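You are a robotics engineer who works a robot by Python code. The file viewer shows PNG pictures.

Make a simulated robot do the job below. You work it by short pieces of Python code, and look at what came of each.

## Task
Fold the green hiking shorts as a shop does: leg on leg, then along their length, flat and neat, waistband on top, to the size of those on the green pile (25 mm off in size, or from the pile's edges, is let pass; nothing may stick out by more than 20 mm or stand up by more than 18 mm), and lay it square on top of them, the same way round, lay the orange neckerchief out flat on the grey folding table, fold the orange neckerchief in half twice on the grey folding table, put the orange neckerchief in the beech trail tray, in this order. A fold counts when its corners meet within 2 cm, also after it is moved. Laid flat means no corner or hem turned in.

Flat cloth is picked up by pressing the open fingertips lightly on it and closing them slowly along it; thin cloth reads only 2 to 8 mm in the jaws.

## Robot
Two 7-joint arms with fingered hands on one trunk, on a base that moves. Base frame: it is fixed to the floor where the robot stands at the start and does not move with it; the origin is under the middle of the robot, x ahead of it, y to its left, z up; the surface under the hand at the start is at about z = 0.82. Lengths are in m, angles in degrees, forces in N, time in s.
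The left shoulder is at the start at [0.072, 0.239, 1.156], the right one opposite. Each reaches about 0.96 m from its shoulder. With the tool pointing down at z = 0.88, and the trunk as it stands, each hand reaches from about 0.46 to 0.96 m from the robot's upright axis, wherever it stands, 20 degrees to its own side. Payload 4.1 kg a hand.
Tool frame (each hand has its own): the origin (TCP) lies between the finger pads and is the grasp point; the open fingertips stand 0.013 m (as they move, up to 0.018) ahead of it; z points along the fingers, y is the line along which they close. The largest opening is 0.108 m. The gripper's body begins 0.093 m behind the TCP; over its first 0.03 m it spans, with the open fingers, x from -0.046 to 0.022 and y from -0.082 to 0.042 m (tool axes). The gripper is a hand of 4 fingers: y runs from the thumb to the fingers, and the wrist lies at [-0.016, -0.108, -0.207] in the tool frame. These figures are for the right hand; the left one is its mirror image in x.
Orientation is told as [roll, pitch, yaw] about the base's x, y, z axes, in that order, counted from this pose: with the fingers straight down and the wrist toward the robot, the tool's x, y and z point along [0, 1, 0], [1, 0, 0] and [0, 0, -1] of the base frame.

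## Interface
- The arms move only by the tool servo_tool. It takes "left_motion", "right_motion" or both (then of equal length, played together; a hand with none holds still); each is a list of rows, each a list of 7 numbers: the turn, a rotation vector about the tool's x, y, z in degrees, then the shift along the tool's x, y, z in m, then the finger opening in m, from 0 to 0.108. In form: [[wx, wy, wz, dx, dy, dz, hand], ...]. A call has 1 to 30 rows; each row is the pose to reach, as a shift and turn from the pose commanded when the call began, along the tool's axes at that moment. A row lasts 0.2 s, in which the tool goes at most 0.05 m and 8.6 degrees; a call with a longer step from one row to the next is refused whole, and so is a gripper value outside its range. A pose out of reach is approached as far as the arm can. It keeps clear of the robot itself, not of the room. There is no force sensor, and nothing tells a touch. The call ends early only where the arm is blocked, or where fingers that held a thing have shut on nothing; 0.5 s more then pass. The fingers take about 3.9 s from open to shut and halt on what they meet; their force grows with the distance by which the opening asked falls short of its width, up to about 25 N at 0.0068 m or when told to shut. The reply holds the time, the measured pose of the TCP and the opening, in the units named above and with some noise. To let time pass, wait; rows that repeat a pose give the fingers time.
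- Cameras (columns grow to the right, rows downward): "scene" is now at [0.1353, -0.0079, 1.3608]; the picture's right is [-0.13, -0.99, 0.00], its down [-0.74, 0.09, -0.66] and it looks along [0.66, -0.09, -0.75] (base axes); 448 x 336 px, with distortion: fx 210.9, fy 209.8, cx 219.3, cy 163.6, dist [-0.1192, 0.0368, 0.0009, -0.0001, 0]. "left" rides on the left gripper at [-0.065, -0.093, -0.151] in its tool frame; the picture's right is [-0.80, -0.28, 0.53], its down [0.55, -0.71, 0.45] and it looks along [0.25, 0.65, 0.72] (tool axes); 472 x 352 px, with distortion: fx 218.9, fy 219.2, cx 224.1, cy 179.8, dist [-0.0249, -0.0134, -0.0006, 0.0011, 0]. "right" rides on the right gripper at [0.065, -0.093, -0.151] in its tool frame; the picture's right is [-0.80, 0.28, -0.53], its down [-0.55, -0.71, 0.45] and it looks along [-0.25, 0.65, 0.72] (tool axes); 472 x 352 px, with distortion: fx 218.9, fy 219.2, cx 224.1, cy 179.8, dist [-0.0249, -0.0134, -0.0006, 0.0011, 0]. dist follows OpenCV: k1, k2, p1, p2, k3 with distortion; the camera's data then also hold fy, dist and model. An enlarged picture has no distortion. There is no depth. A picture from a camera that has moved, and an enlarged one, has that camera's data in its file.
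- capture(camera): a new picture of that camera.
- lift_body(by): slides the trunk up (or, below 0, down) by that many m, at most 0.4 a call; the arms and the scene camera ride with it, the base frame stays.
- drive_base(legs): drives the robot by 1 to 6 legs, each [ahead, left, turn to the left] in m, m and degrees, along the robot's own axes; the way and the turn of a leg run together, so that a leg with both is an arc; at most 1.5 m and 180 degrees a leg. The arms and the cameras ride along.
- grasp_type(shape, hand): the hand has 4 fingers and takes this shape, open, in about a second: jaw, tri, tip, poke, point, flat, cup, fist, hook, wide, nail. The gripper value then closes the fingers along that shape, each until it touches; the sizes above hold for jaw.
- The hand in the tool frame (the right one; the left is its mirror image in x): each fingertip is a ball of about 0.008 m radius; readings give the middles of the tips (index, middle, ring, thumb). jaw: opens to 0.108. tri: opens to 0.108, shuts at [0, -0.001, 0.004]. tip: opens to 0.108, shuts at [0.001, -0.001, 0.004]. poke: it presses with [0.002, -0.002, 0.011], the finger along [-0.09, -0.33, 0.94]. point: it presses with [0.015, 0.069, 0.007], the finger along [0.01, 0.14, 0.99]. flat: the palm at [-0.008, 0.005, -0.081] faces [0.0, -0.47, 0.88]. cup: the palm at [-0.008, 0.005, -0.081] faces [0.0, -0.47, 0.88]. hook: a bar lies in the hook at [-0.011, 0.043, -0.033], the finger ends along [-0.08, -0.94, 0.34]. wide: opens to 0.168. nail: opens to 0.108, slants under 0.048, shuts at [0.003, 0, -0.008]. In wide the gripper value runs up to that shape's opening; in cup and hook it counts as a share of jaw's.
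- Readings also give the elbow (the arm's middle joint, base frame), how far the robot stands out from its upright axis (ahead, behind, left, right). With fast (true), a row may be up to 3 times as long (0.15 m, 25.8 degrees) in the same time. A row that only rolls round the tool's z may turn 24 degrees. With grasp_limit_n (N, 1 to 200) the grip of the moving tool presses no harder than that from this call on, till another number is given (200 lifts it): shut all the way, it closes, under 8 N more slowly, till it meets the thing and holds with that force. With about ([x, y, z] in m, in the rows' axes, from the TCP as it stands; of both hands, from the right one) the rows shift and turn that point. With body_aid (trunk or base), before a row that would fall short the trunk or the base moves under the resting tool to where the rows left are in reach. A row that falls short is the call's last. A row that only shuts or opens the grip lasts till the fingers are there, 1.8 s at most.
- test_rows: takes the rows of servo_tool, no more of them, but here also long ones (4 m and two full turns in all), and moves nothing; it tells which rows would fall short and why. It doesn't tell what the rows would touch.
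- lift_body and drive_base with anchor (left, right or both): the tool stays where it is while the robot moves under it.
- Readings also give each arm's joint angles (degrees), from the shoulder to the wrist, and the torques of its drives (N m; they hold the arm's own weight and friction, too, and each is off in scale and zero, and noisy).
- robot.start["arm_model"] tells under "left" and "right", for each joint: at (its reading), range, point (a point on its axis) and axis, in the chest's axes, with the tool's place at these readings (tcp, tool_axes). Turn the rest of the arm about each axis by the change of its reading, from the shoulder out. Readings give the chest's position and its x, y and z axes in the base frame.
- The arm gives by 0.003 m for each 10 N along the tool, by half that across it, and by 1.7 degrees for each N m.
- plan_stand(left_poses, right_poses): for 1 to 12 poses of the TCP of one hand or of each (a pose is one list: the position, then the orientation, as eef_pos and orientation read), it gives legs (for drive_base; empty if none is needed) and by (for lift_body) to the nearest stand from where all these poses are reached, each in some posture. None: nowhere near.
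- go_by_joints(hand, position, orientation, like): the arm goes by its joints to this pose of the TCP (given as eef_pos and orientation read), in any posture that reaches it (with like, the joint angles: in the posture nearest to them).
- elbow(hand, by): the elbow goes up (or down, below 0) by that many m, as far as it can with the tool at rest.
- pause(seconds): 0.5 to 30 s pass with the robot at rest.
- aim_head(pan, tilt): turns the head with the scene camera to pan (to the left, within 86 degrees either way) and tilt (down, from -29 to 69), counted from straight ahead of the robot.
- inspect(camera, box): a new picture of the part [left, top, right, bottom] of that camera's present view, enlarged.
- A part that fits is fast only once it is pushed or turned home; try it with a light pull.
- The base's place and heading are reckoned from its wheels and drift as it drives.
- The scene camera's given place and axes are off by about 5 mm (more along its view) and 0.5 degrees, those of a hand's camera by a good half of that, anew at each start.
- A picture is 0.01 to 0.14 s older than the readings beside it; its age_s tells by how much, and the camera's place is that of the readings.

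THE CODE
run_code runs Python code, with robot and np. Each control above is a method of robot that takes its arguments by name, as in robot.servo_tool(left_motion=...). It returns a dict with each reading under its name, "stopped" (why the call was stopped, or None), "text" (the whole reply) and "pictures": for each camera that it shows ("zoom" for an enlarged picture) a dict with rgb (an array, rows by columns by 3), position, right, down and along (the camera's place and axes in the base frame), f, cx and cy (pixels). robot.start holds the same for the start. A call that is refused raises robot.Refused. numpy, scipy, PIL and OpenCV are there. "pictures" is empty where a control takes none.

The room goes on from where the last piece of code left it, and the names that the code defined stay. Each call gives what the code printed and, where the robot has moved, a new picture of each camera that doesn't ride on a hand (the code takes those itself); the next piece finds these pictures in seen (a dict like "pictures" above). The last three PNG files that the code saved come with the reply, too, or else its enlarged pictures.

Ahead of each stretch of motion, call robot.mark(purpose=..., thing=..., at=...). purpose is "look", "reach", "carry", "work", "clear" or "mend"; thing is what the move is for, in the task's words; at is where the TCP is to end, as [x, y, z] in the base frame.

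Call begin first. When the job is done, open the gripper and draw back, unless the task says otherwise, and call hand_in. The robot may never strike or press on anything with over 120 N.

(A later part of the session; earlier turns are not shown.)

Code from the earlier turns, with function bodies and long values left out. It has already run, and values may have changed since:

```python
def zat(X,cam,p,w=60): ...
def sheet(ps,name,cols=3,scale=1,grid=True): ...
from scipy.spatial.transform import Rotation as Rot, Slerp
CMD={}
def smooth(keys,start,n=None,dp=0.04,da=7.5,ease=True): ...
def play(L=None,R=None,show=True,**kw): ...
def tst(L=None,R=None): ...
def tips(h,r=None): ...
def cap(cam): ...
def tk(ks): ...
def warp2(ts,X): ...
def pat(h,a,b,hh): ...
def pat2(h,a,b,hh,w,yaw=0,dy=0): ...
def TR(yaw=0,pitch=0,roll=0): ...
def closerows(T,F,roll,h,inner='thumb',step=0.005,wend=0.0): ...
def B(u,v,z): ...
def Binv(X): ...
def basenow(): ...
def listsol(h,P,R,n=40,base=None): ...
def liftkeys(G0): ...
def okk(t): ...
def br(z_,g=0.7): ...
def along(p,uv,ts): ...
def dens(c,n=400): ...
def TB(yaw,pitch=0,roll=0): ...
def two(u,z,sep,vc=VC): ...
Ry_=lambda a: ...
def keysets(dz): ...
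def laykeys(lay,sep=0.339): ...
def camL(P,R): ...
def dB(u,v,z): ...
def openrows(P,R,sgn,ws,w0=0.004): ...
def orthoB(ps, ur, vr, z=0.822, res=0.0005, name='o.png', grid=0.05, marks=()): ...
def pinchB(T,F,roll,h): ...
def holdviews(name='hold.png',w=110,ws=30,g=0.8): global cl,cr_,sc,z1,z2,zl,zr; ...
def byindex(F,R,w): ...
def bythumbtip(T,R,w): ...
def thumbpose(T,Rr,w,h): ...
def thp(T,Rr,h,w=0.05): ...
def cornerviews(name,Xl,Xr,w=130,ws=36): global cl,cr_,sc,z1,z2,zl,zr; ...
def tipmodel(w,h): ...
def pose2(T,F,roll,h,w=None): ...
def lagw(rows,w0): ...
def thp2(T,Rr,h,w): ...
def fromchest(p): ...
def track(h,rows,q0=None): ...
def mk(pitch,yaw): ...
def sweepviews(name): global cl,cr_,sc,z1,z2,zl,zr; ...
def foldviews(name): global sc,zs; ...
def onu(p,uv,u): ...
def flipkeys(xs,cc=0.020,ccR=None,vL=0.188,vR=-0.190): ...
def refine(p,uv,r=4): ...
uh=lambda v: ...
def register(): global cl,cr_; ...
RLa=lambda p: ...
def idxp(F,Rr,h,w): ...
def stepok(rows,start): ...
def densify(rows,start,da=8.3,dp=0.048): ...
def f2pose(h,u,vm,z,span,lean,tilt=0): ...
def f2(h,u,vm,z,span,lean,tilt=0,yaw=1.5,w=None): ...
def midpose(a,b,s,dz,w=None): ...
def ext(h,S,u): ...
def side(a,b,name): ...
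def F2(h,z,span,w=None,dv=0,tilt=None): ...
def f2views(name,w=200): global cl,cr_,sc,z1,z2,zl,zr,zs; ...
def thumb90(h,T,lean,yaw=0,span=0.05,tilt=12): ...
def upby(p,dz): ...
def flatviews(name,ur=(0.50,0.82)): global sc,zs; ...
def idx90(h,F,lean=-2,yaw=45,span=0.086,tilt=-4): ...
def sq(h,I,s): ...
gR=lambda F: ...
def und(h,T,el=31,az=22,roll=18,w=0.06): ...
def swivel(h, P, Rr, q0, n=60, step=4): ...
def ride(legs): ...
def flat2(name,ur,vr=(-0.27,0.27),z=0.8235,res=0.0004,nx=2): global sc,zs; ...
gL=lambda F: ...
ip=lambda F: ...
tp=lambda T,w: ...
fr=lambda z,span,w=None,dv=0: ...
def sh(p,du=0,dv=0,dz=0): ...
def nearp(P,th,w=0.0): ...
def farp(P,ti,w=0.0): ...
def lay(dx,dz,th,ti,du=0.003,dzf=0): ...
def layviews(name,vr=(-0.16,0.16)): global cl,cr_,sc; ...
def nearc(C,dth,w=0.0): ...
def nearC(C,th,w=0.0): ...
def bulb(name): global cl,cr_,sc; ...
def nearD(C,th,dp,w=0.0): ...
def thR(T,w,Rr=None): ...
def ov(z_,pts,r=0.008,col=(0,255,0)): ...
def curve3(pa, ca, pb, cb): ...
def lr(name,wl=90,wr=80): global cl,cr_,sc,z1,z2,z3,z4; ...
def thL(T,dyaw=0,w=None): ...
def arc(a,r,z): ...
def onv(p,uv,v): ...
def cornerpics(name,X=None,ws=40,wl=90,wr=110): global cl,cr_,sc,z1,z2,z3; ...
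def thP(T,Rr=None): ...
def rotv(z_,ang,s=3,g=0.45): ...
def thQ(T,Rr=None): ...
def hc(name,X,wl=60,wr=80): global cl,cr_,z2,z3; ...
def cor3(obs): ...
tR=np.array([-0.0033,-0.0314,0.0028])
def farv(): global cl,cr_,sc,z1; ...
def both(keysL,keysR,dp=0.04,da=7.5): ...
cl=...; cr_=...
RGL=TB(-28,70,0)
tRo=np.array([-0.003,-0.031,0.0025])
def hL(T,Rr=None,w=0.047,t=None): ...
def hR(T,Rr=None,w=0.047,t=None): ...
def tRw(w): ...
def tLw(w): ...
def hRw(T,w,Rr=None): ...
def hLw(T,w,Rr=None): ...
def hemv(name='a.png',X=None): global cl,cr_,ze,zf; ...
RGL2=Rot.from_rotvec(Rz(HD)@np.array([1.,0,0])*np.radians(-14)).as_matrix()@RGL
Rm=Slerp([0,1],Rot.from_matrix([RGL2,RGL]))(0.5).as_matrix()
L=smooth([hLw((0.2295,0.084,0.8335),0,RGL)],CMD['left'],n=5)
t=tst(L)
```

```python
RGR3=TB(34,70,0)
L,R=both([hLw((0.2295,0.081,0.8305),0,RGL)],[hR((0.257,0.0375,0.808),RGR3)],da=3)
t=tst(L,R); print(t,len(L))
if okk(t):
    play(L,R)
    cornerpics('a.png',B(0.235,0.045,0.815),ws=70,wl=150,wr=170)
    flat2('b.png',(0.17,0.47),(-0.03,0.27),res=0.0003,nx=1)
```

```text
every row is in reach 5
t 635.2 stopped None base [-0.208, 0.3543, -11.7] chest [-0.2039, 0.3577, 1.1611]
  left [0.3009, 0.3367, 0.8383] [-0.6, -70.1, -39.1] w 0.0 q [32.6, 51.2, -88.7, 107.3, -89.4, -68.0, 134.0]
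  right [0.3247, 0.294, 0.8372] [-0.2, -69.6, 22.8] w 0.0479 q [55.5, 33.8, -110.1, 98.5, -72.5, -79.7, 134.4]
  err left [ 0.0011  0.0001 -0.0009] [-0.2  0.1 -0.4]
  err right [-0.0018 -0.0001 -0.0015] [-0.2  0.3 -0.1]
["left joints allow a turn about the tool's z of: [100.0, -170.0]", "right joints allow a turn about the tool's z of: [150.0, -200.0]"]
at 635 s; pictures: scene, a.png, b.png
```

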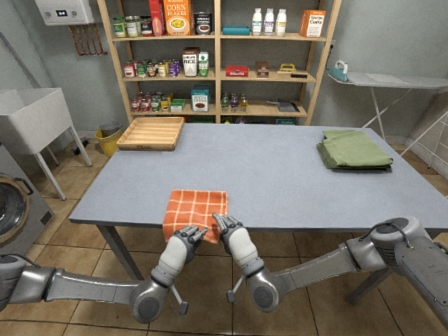

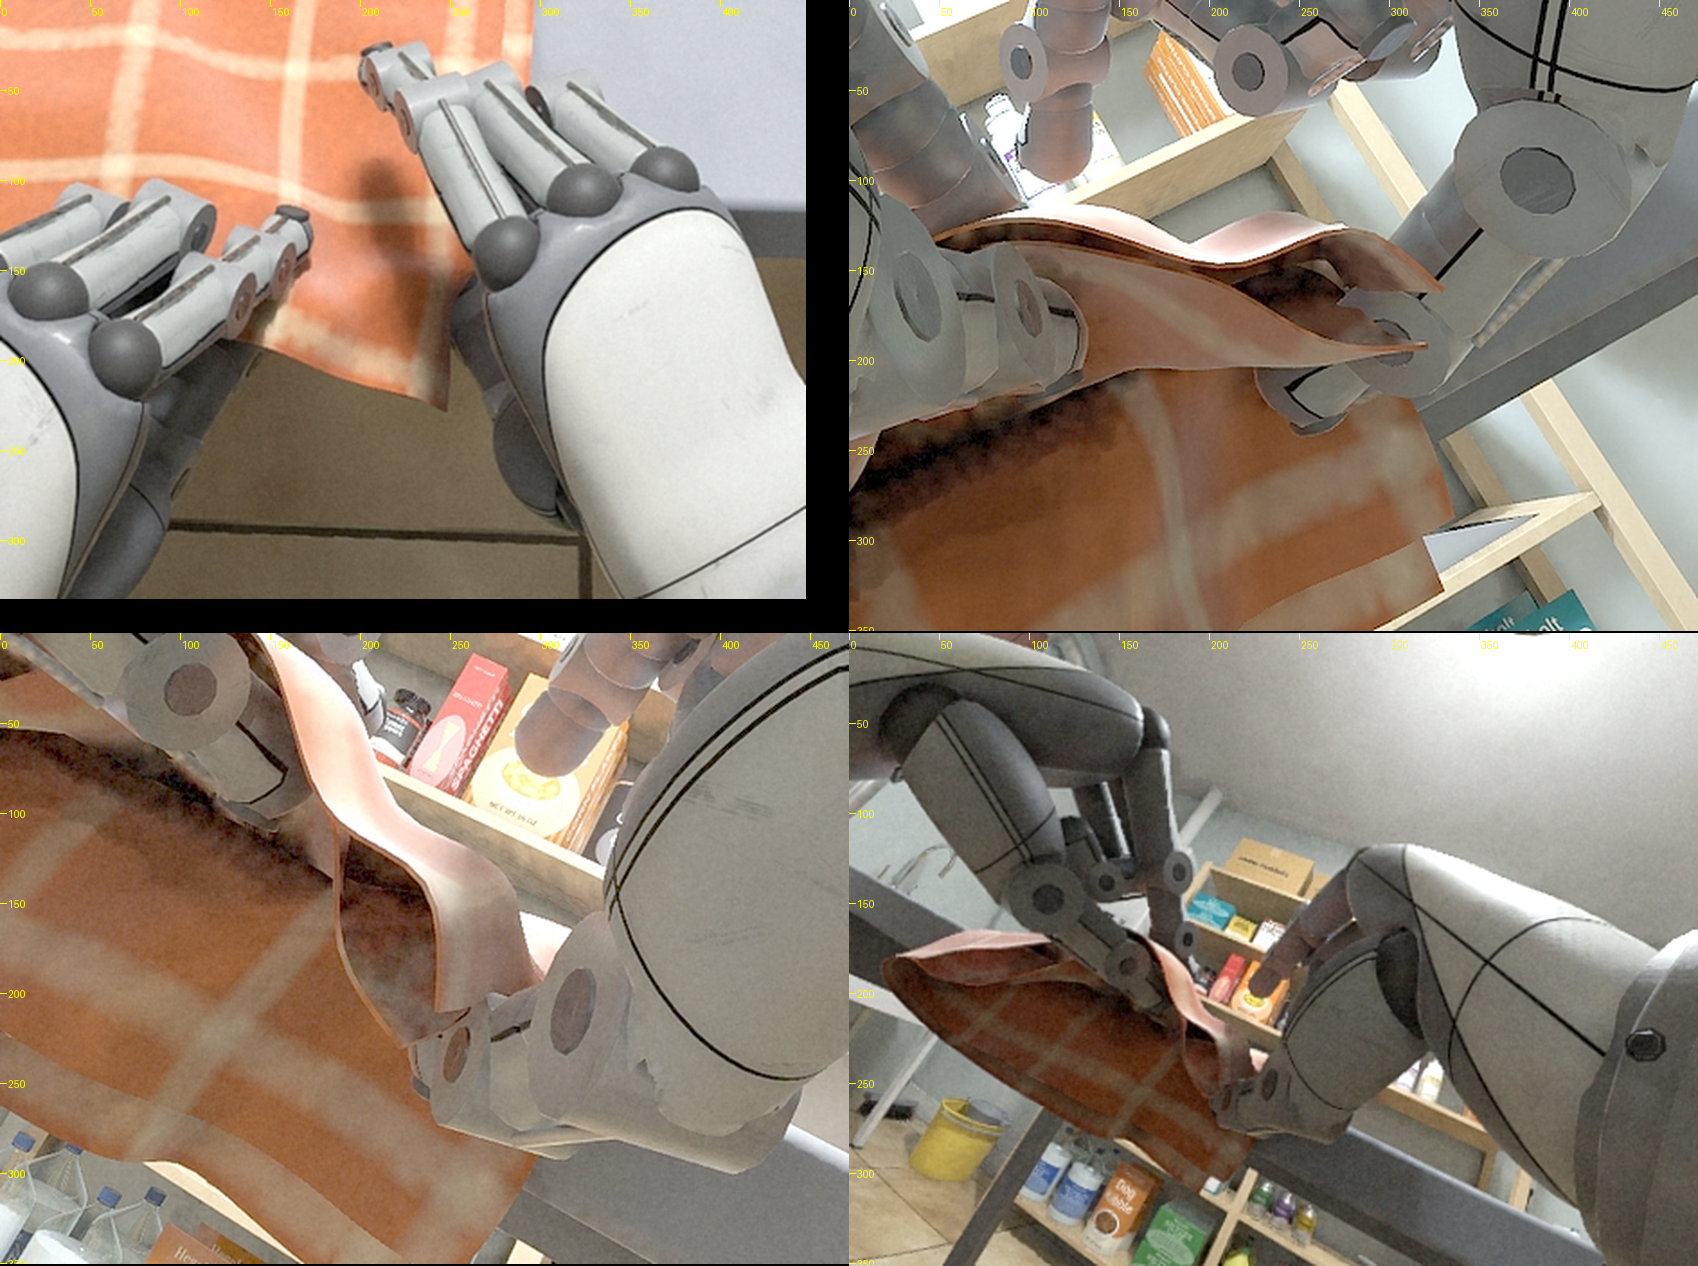

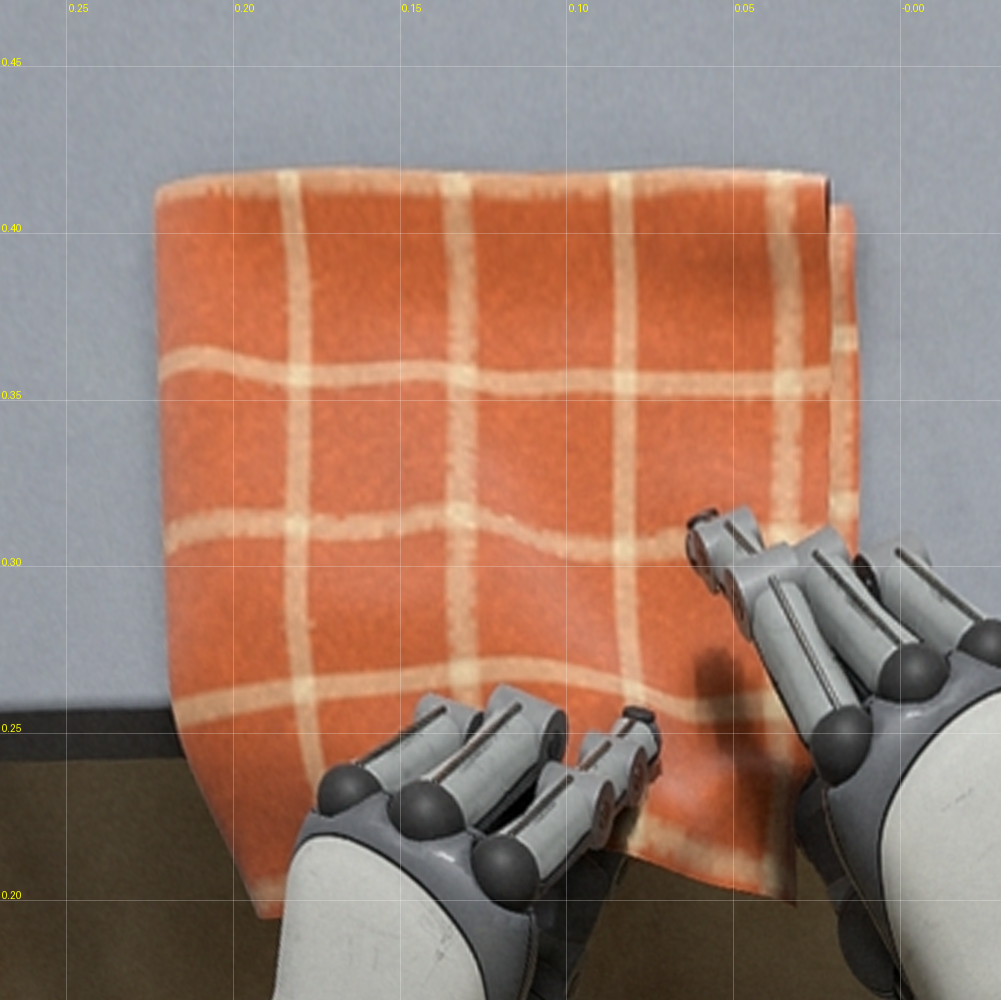

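```python
RQ=TB(24,32,0)
robot.mark(purpose='mend',thing='orange neckerchief',at=[float(x) for x in thQ((0.385,0.047,0.852),RQ)[0]])
R1=smooth([hR((0.247,0.034,0.808),RGR3),hR((0.234,0.021,0.807),RGR3),hR((0.226,-0.004,0.807),RGR3)],CMD['right'],n=6,ease=False)
R2=smooth([hR((0.228,-0.022,0.835),TB(32,62,0)),hR((0.275,-0.015,0.875),TB(28,42,0)),hR((0.355,0.03,0.872),RQ),thQ((0.385,0.047,0.854),RQ)],R1[-1])
R=R1+R2
t=tst(None,R); print(t,len(R),tR,tRo)
for (q,lo,el),p in zip(track('right',R),R): print(q.round(0),round(lo,3),Binv(p[0]).round(3))
```

```text
every row is in reach 15 [-0.0033 -0.0314  0.0028] [-0.003  -0.031   0.0025]
[  55.   34. -110.  100.  -73.  -80.  134.] 0.71 [0.254 0.042 0.839]
[  55.   34. -111.  101.  -73.  -81.  133.] 0.709 [0.247 0.037 0.838]
[  54.   35. -111.  102.  -74.  -81.  133.] 0.708 [0.241 0.03  0.838]
[  54.   36. -112.  102.  -75.  -82.  133.] 0.708 [0.237 0.022 0.838]
[  54.   37. -112.  103.  -75.  -82.  133.] 0.709 [0.234 0.013 0.838]
[  54.   39. -112.  104.  -76.  -82.  134.] 0.709 [0.232 0.004 0.838]
[  56.   42. -112.  109.  -72.  -80.  131.] 0.736 [ 0.235 -0.007  0.852]
[  58.   44. -112.  115.  -65.  -78.  127.] 0.766 [ 0.238 -0.012  0.866]
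[  61.   46. -110.  120.  -56.  -75.  122.] 0.803 [ 0.249 -0.01   0.881]
[  65.   47. -108.  123.  -42.  -72.  118.] 0.845 [ 0.273 -0.006  0.894]
[  70.   46. -106.  123.  -29.  -69.  116.] 0.875 [0.302 0.001 0.898]
[  74.   43. -105.  118.  -19.  -66.  114.] 0.889 [0.338 0.02  0.896]
[  77.   39. -104.  112.  -11.  -63.  113.] 0.899 [0.37  0.039 0.892]
[  77.   37. -103.  107.   -9.  -60.  113.] 0.896 [0.391 0.051 0.886]
[  77.   35. -103.  103.   -9.  -57.  114.] 0.884 [0.408 0.061 0.874]
at 635 s; pictures: scene
```

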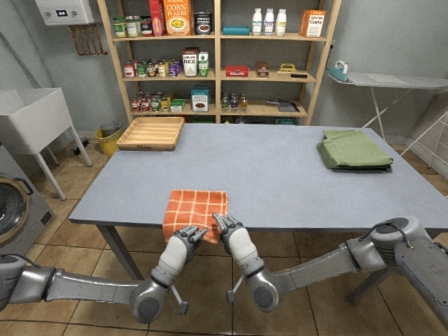

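```python
play(None,R)
cornerpics('a.png',B(0.235,0.045,0.815),ws=70,wl=150,wr=200)
flat2('b.png',(0.17,0.47),(-0.03,0.27),res=0.0003,nx=1)
```

```text
t 638.7 stopped None base [-0.208, 0.3543, -11.7] chest [-0.2027, 0.358, 1.1604]
  left [0.3012, 0.3369, 0.8382] [-0.7, -70.1, -39.0] w 0.0 q [32.6, 51.3, -88.7, 107.6, -89.4, -68.0, 133.9]
  right [0.4707, 0.2815, 0.8719] [0.1, -31.7, 12.7] w 0.0479 q [77.5, 35.2, -104.3, 103.2, -9.5, -57.6, 115.0]
  err right [-0.0006  0.0004 -0.0018] [0.  0.3 0.1]
["right joints allow a turn about the tool's z of: [110.0, -290.0]"]
at 639 s; pictures: scene, a.png, b.png
```

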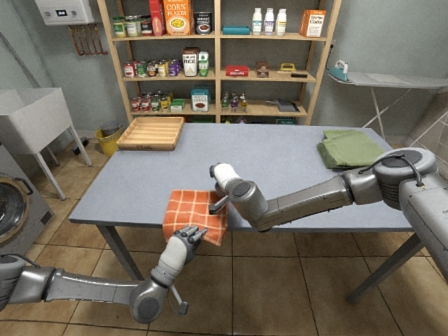

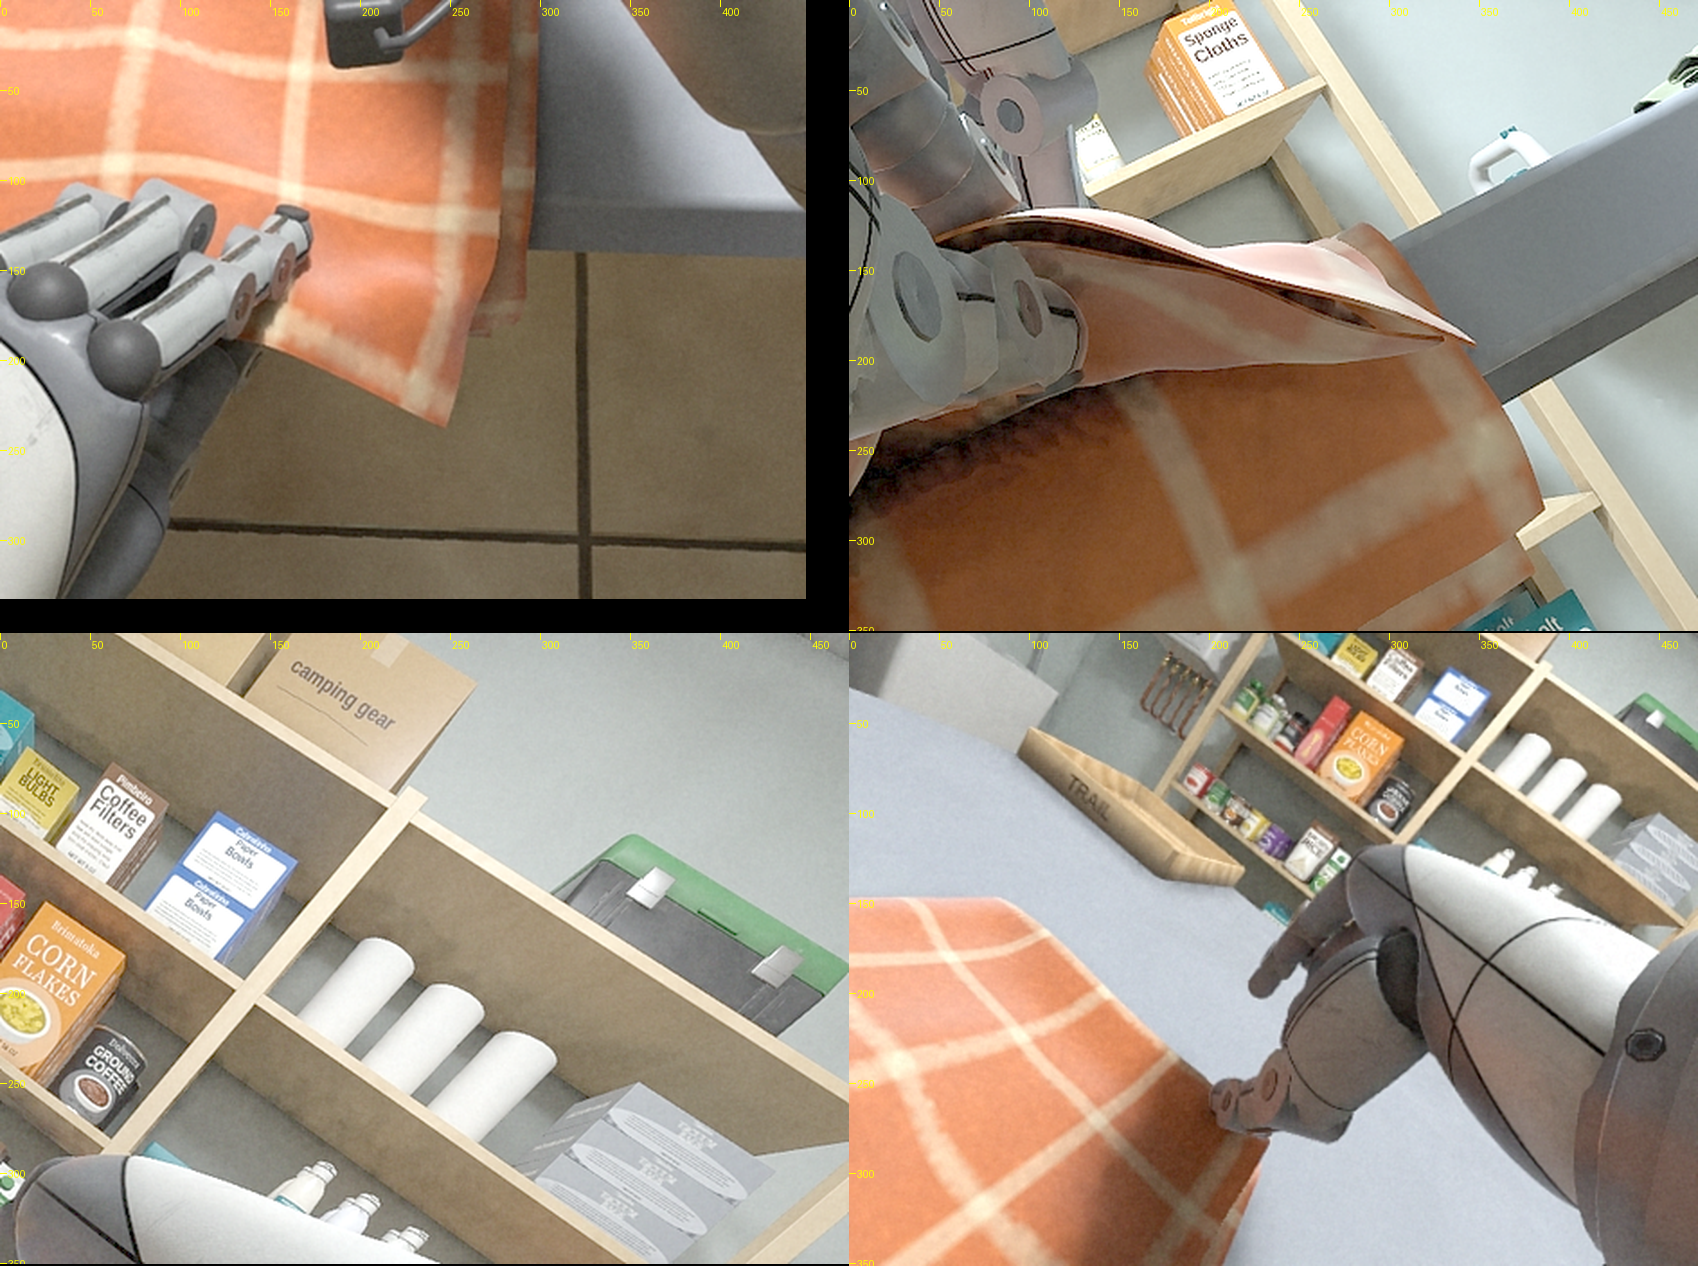

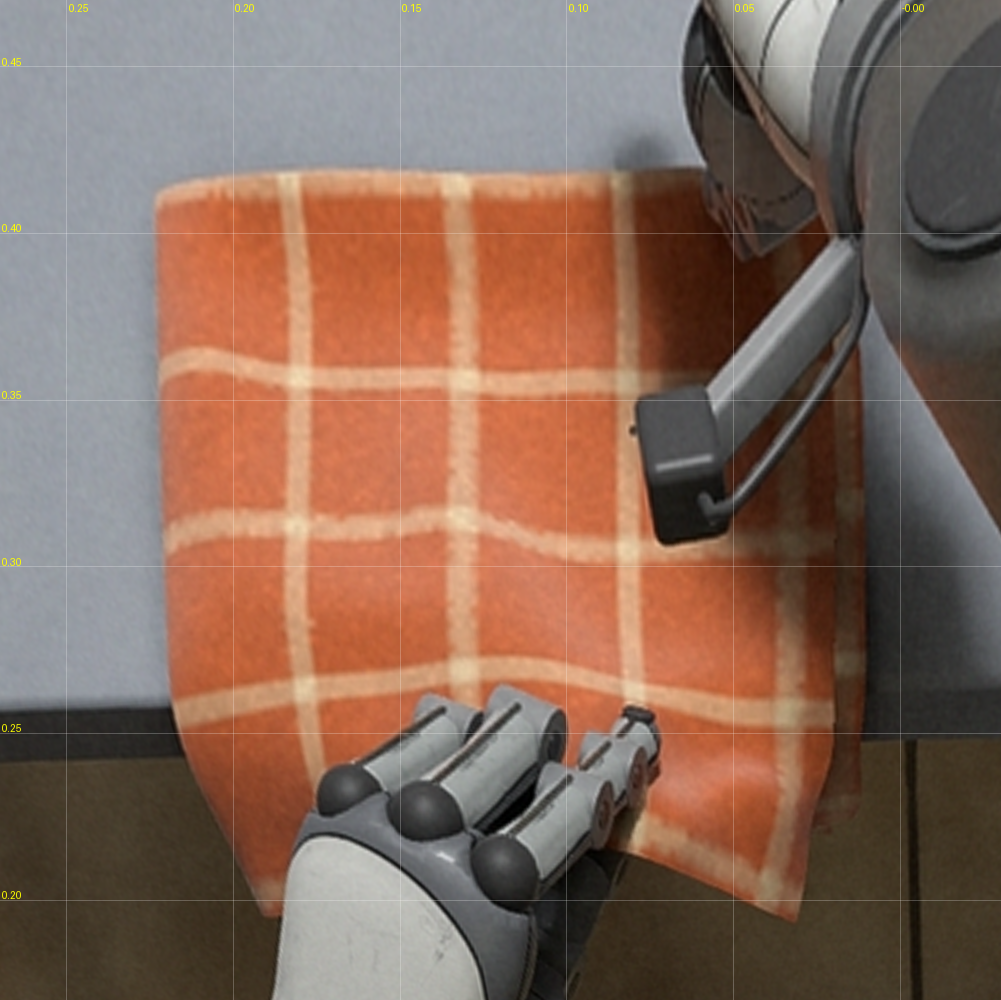

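```python
RPl=TB(-20,32,0)
R=smooth([thQ((0.385,0.047,0.838),RQ),thQ((0.385,0.047,0.8295),RQ)],CMD['right'],n=5)
play(None,R)
robot.mark(purpose='mend',thing='orange neckerchief',at=[float(x) for x in hL((0.385,0.199,0.858),RPl)[0]])
T0=(0.2295,0.081,0.8305)
L1=[hLw(T0,w,RGL) for w in (0.0055,0.011,0.0165)]
L1+=[hLw(T,w,RGL) for T,w in (((0.227,0.0815,0.828),0.022),((0.221,0.083,0.823),0.0275),((0.212,0.086,0.818),0.033),((0.200,0.090,0.814),0.0385),((0.187,0.098,0.814),0.044))]
L2=smooth([hL((0.178,0.125,0.84),TB(-27,62,0)),hL((0.245,0.175,0.888),TB(-23,42,0)),hL((0.345,0.195,0.882),RPl),hL((0.385,0.199,0.860),RPl)],L1[-1])
L=L1+L2
t=tst(L); print(t,len(L))
for (q,lo,el),p in list(zip(track('left',L),L))[7:]: print(q.round(0),round(lo,3),Binv(p[0]).round(3))
hc('a.png',B(0.385,0.047,0.825),wl=100,wr=120)
```

```text
t 640.4 stopped None base [-0.208, 0.3543, -11.7] chest [-0.2035, 0.3578, 1.1601]
  left [0.3008, 0.3367, 0.8384] [-0.6, -70.1, -39.0] w 0.0 q [32.6, 51.3, -88.7, 107.6, -89.4, -68.0, 133.9]
  right [0.4705, 0.2815, 0.8496] [0.1, -31.8, 12.7] w 0.0475 q [75.4, 33.9, -104.9, 100.6, -12.1, -57.0, 116.3]
  err right [-0.0008  0.0004  0.0004] [0.  0.2 0.1]
["right joints allow a turn about the tool's z of: [110.0, -300.0]"]
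every row is in reach 17
[ 30.  54. -90. 113. -91. -70. 131.] 0.742 [0.191 0.092 0.843]
[ 30.  58. -90. 119. -86. -68. 128.] 0.774 [0.188 0.106 0.858]
[ 31.  63. -90. 125. -79. -65. 123.] 0.811 [0.187 0.12  0.873]
[ 34.  68. -88. 131. -68. -62. 119.] 0.858 [0.203 0.138 0.892]
[ 40.  72. -87. 133. -52. -56. 115.] 0.907 [0.242 0.158 0.909]
[ 47.  73. -86. 131. -38. -52. 111.] 0.934 [0.283 0.168 0.911]
[ 52.  72. -87. 126. -28. -48. 110.] 0.945 [0.326 0.176 0.907]
[ 56.  71. -88. 121. -21. -44. 107.] 0.952 [0.362 0.183 0.902]
[ 57.  69. -87. 116. -20. -41. 108.] 0.944 [0.387 0.186 0.893]
[ 56.  67. -86. 111. -21. -38. 109.] 0.93 [0.406 0.187 0.879]
at 640 s; pictures: scene, a.png
```

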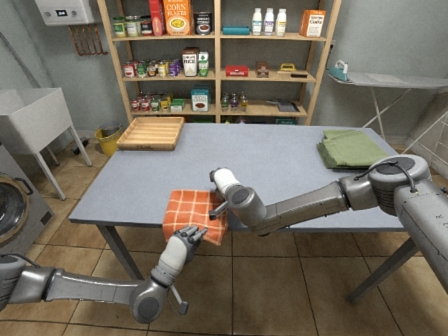

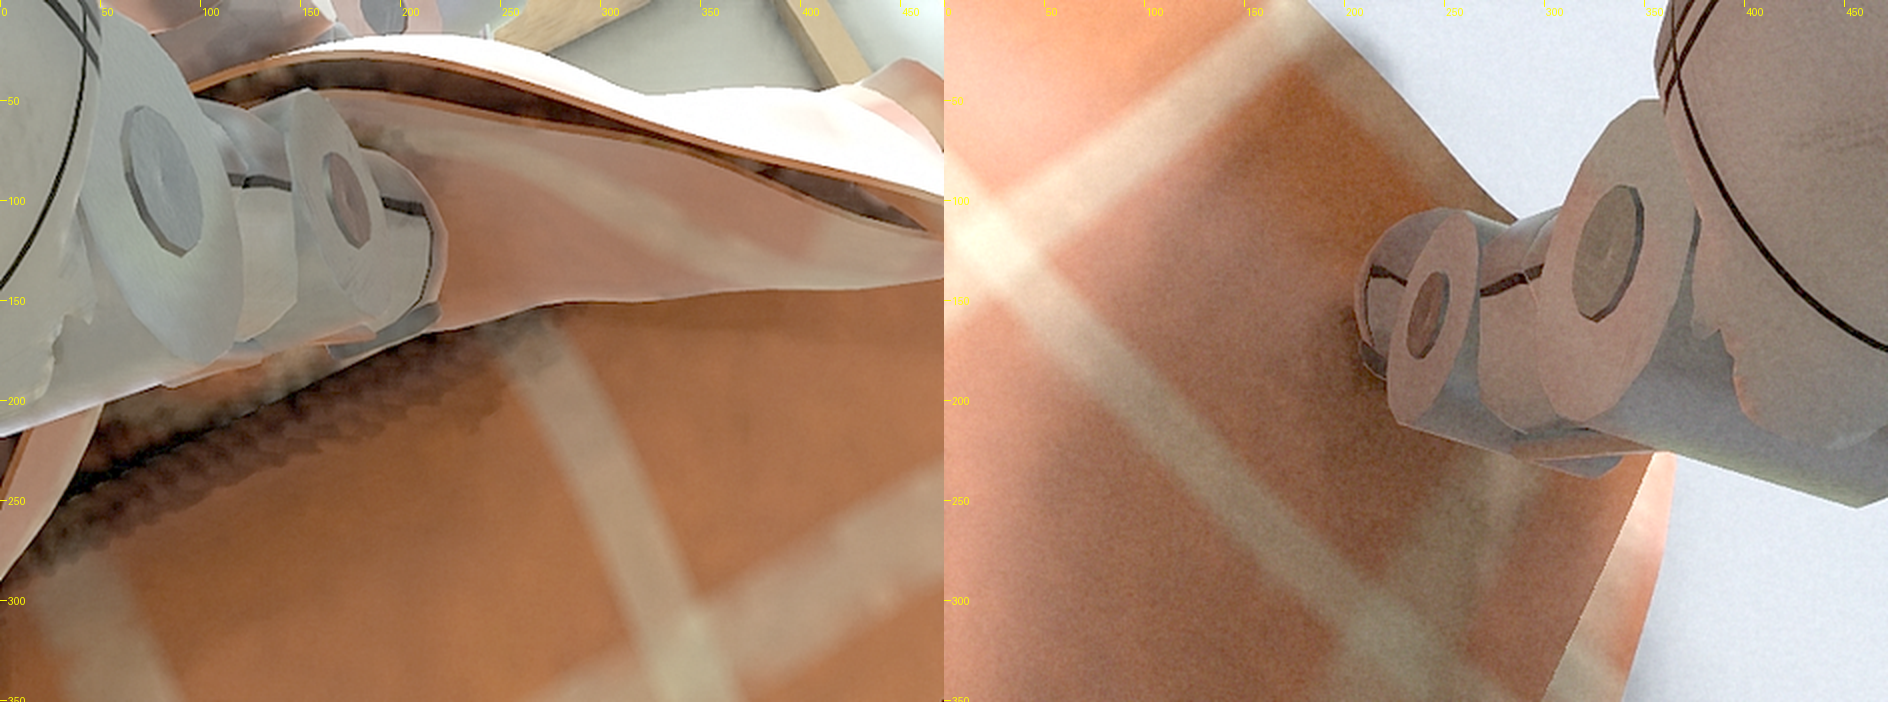

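```python
play(L)
cl=cap('left'); cr_=cap('right'); sc=cap('scene')
z1=zat(B(0.31,0.12,0.82),'scene',sc,w=110)
sheet([br(z1,0.7),br(cl,0.7),br(cr_,0.7)],'a.png',2,1.9)
flat2('b.png',(0.17,0.47),(-0.03,0.27),res=0.0003,nx=1)
print([Binv(x).round(4) for x in (tips('left')[3],tips('right')[3])])
```

```text
t 644.3 stopped None base [-0.208, 0.3543, -11.7] chest [-0.2027, 0.3581, 1.161]
  left [0.4962, 0.4055, 0.8786] [-0.2, -32.0, -31.2] w 0.0459 q [56.5, 66.4, -87.1, 111.3, -21.8, -39.0, 109.2]
  right [0.4709, 0.2817, 0.8505] [0.0, -31.8, 12.7] w 0.0488 q [75.4, 34.0, -104.9, 100.7, -12.1, -57.1, 116.2]
  err left [ 0.0014  0.0001 -0.0007] [-0.1  0.1 -0. ]
["left joints allow a turn about the tool's z of: [320.0, -110.0]"]
[array([0.385, 0.199, 0.859]), array([0.385, 0.048, 0.831])]
at 644 s; pictures: scene, a.png, b.png
```

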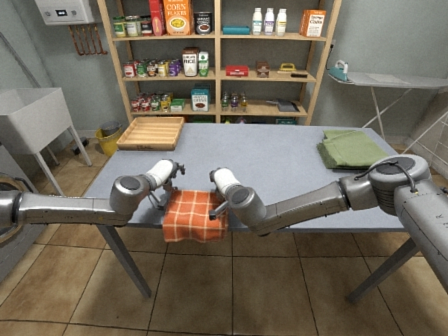

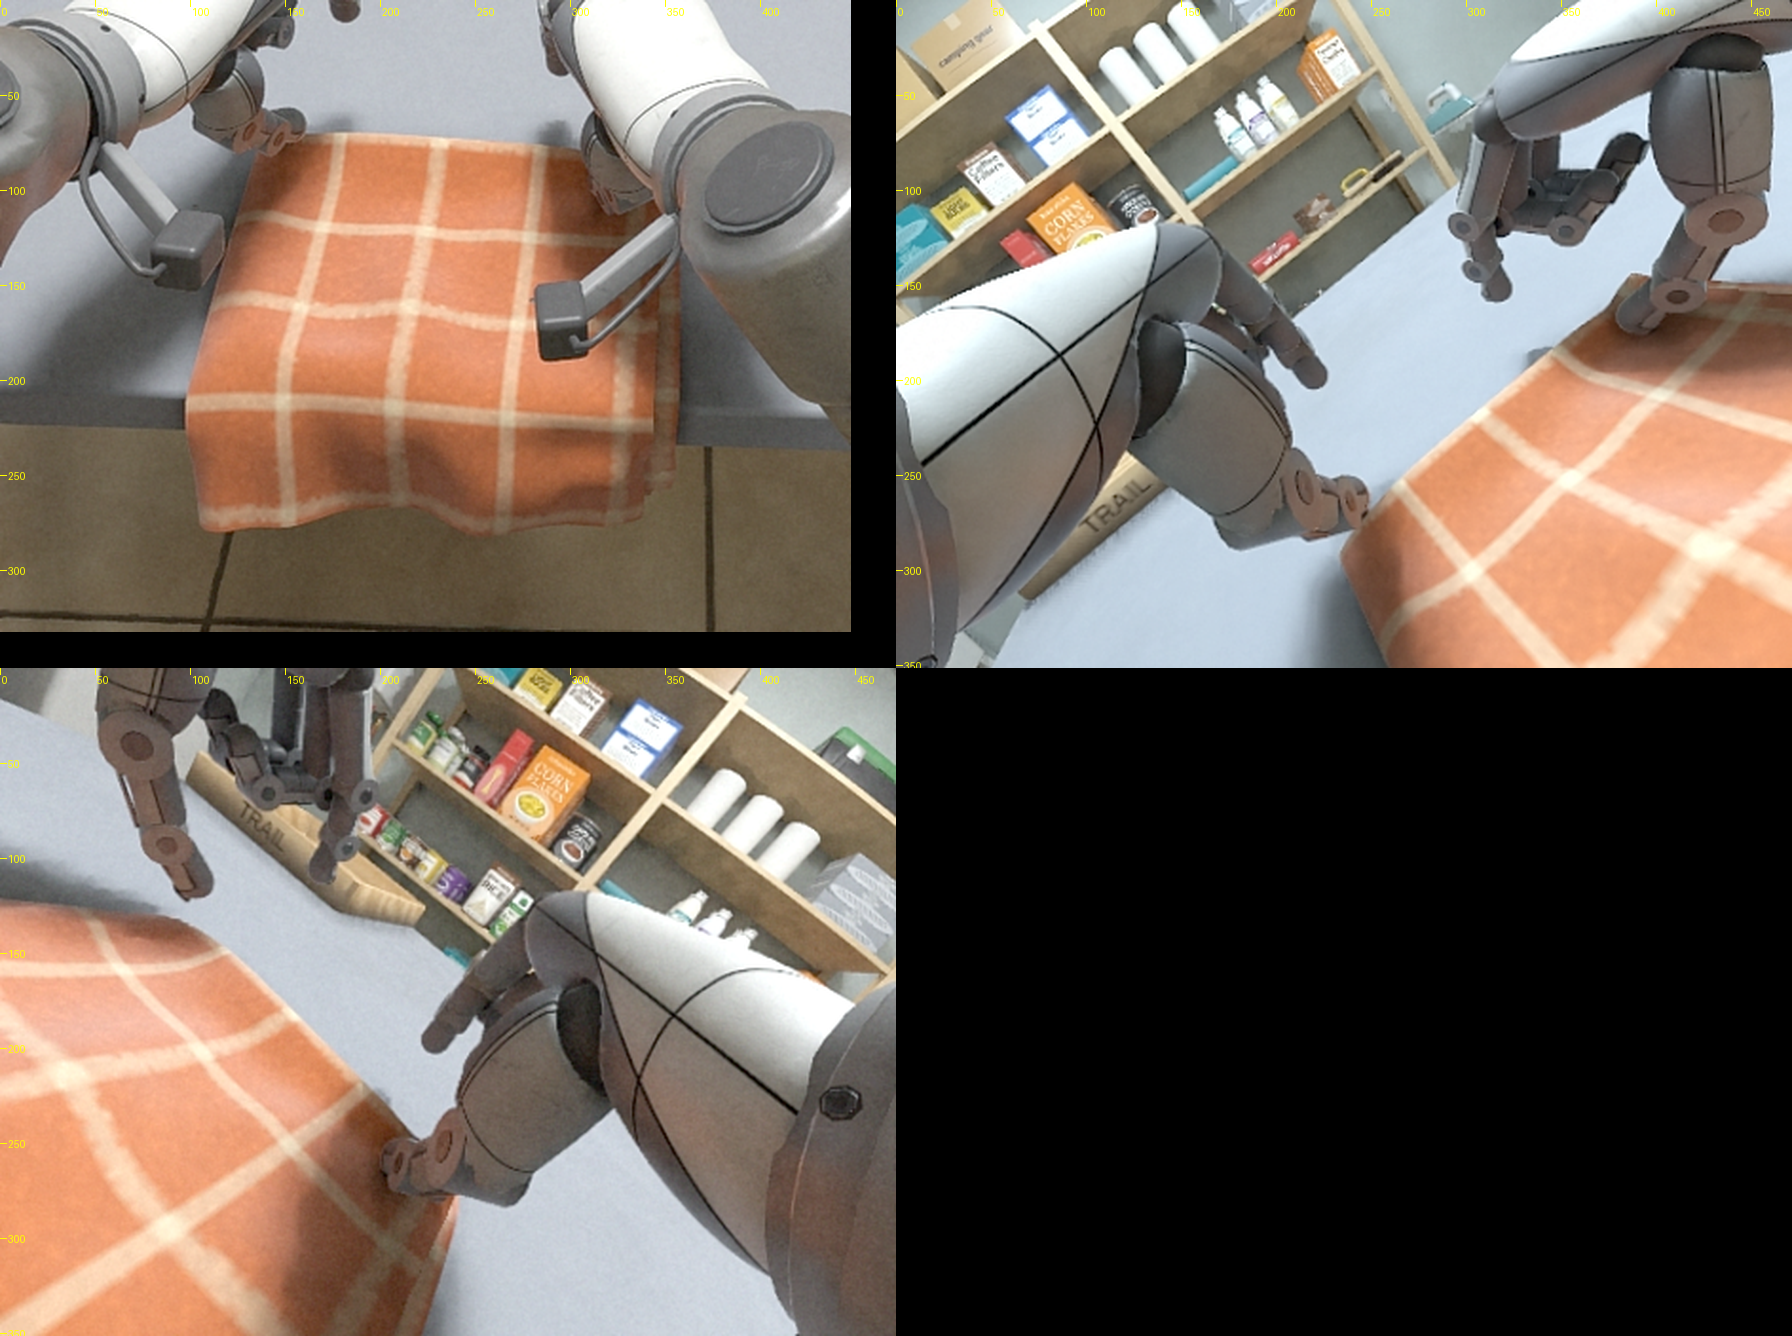

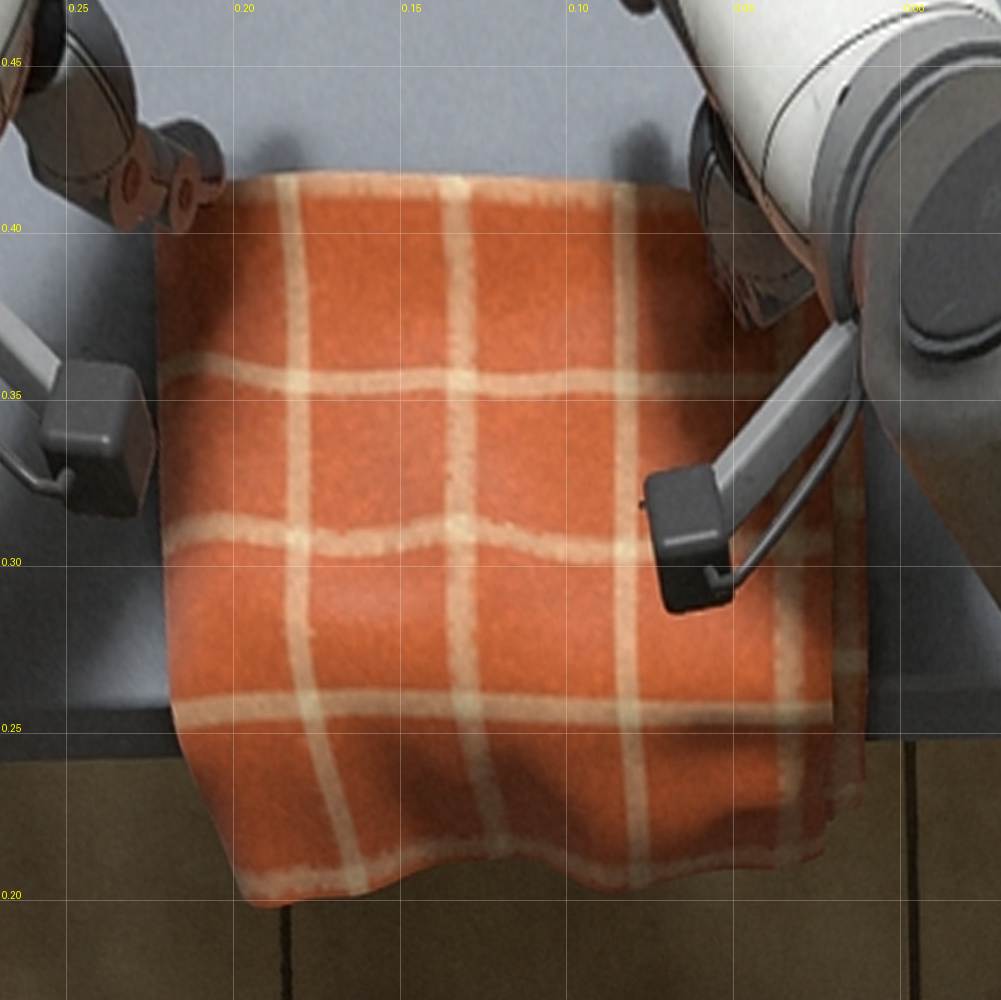

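```python
robot.mark(purpose='work',thing='orange neckerchief',at=[float(x) for x in hL((0.461,0.199,0.829),RPl)[0]])
L=smooth([hL((0.385,0.199,0.84),RPl),hL((0.385,0.199,0.8288),RPl)],CMD['left'],n=5)
R=[CMD['right']]*5
L+=smooth([sh(L[-1],du=0.076)],L[-1],n=9); R+=smooth([sh(R[-1],du=0.076)],R[-1],n=9)
t=tst(L,R); print(t)
if okk(t):
    play(L,R)
    cl=cap('left'); cr_=cap('right'); sc=cap('scene')
    z1=zat(B(0.36,0.12,0.82),'scene',sc,w=110)
    sheet([br(z1,0.7),br(cl,0.7),br(cr_,0.7)],'a.png',2,1.9)
    flat2('b.png',(0.22,0.52),(-0.03,0.27),res=0.0003,nx=1)
```

```text
every row is in reach
t 647.6 stopped None base [-0.208, 0.3543, -11.7] chest [-0.2039, 0.3579, 1.1612]
  left [0.5701, 0.3909, 0.8504] [-0.1, -31.9, -31.2] w 0.0479 q [56.7, 58.1, -84.4, 93.3, -22.7, -28.9, 110.7]
  right [0.544, 0.2671, 0.8511] [0.1, -31.7, 12.8] w 0.0475 q [76.1, 31.1, -102.7, 85.6, -10.7, -44.2, 116.4]
  err left [0.0008 0.0004 0.0023] [-0.   0.1  0. ]
  err right [-0.0018  0.0009  0.0019] [0.  0.3 0.2]
["left joints allow a turn about the tool's z of: [320.0, -150.0]", "right joints allow a turn about the tool's z of: [150.0, -310.0]"]
at 648 s; pictures: scene, a.png, b.png
```

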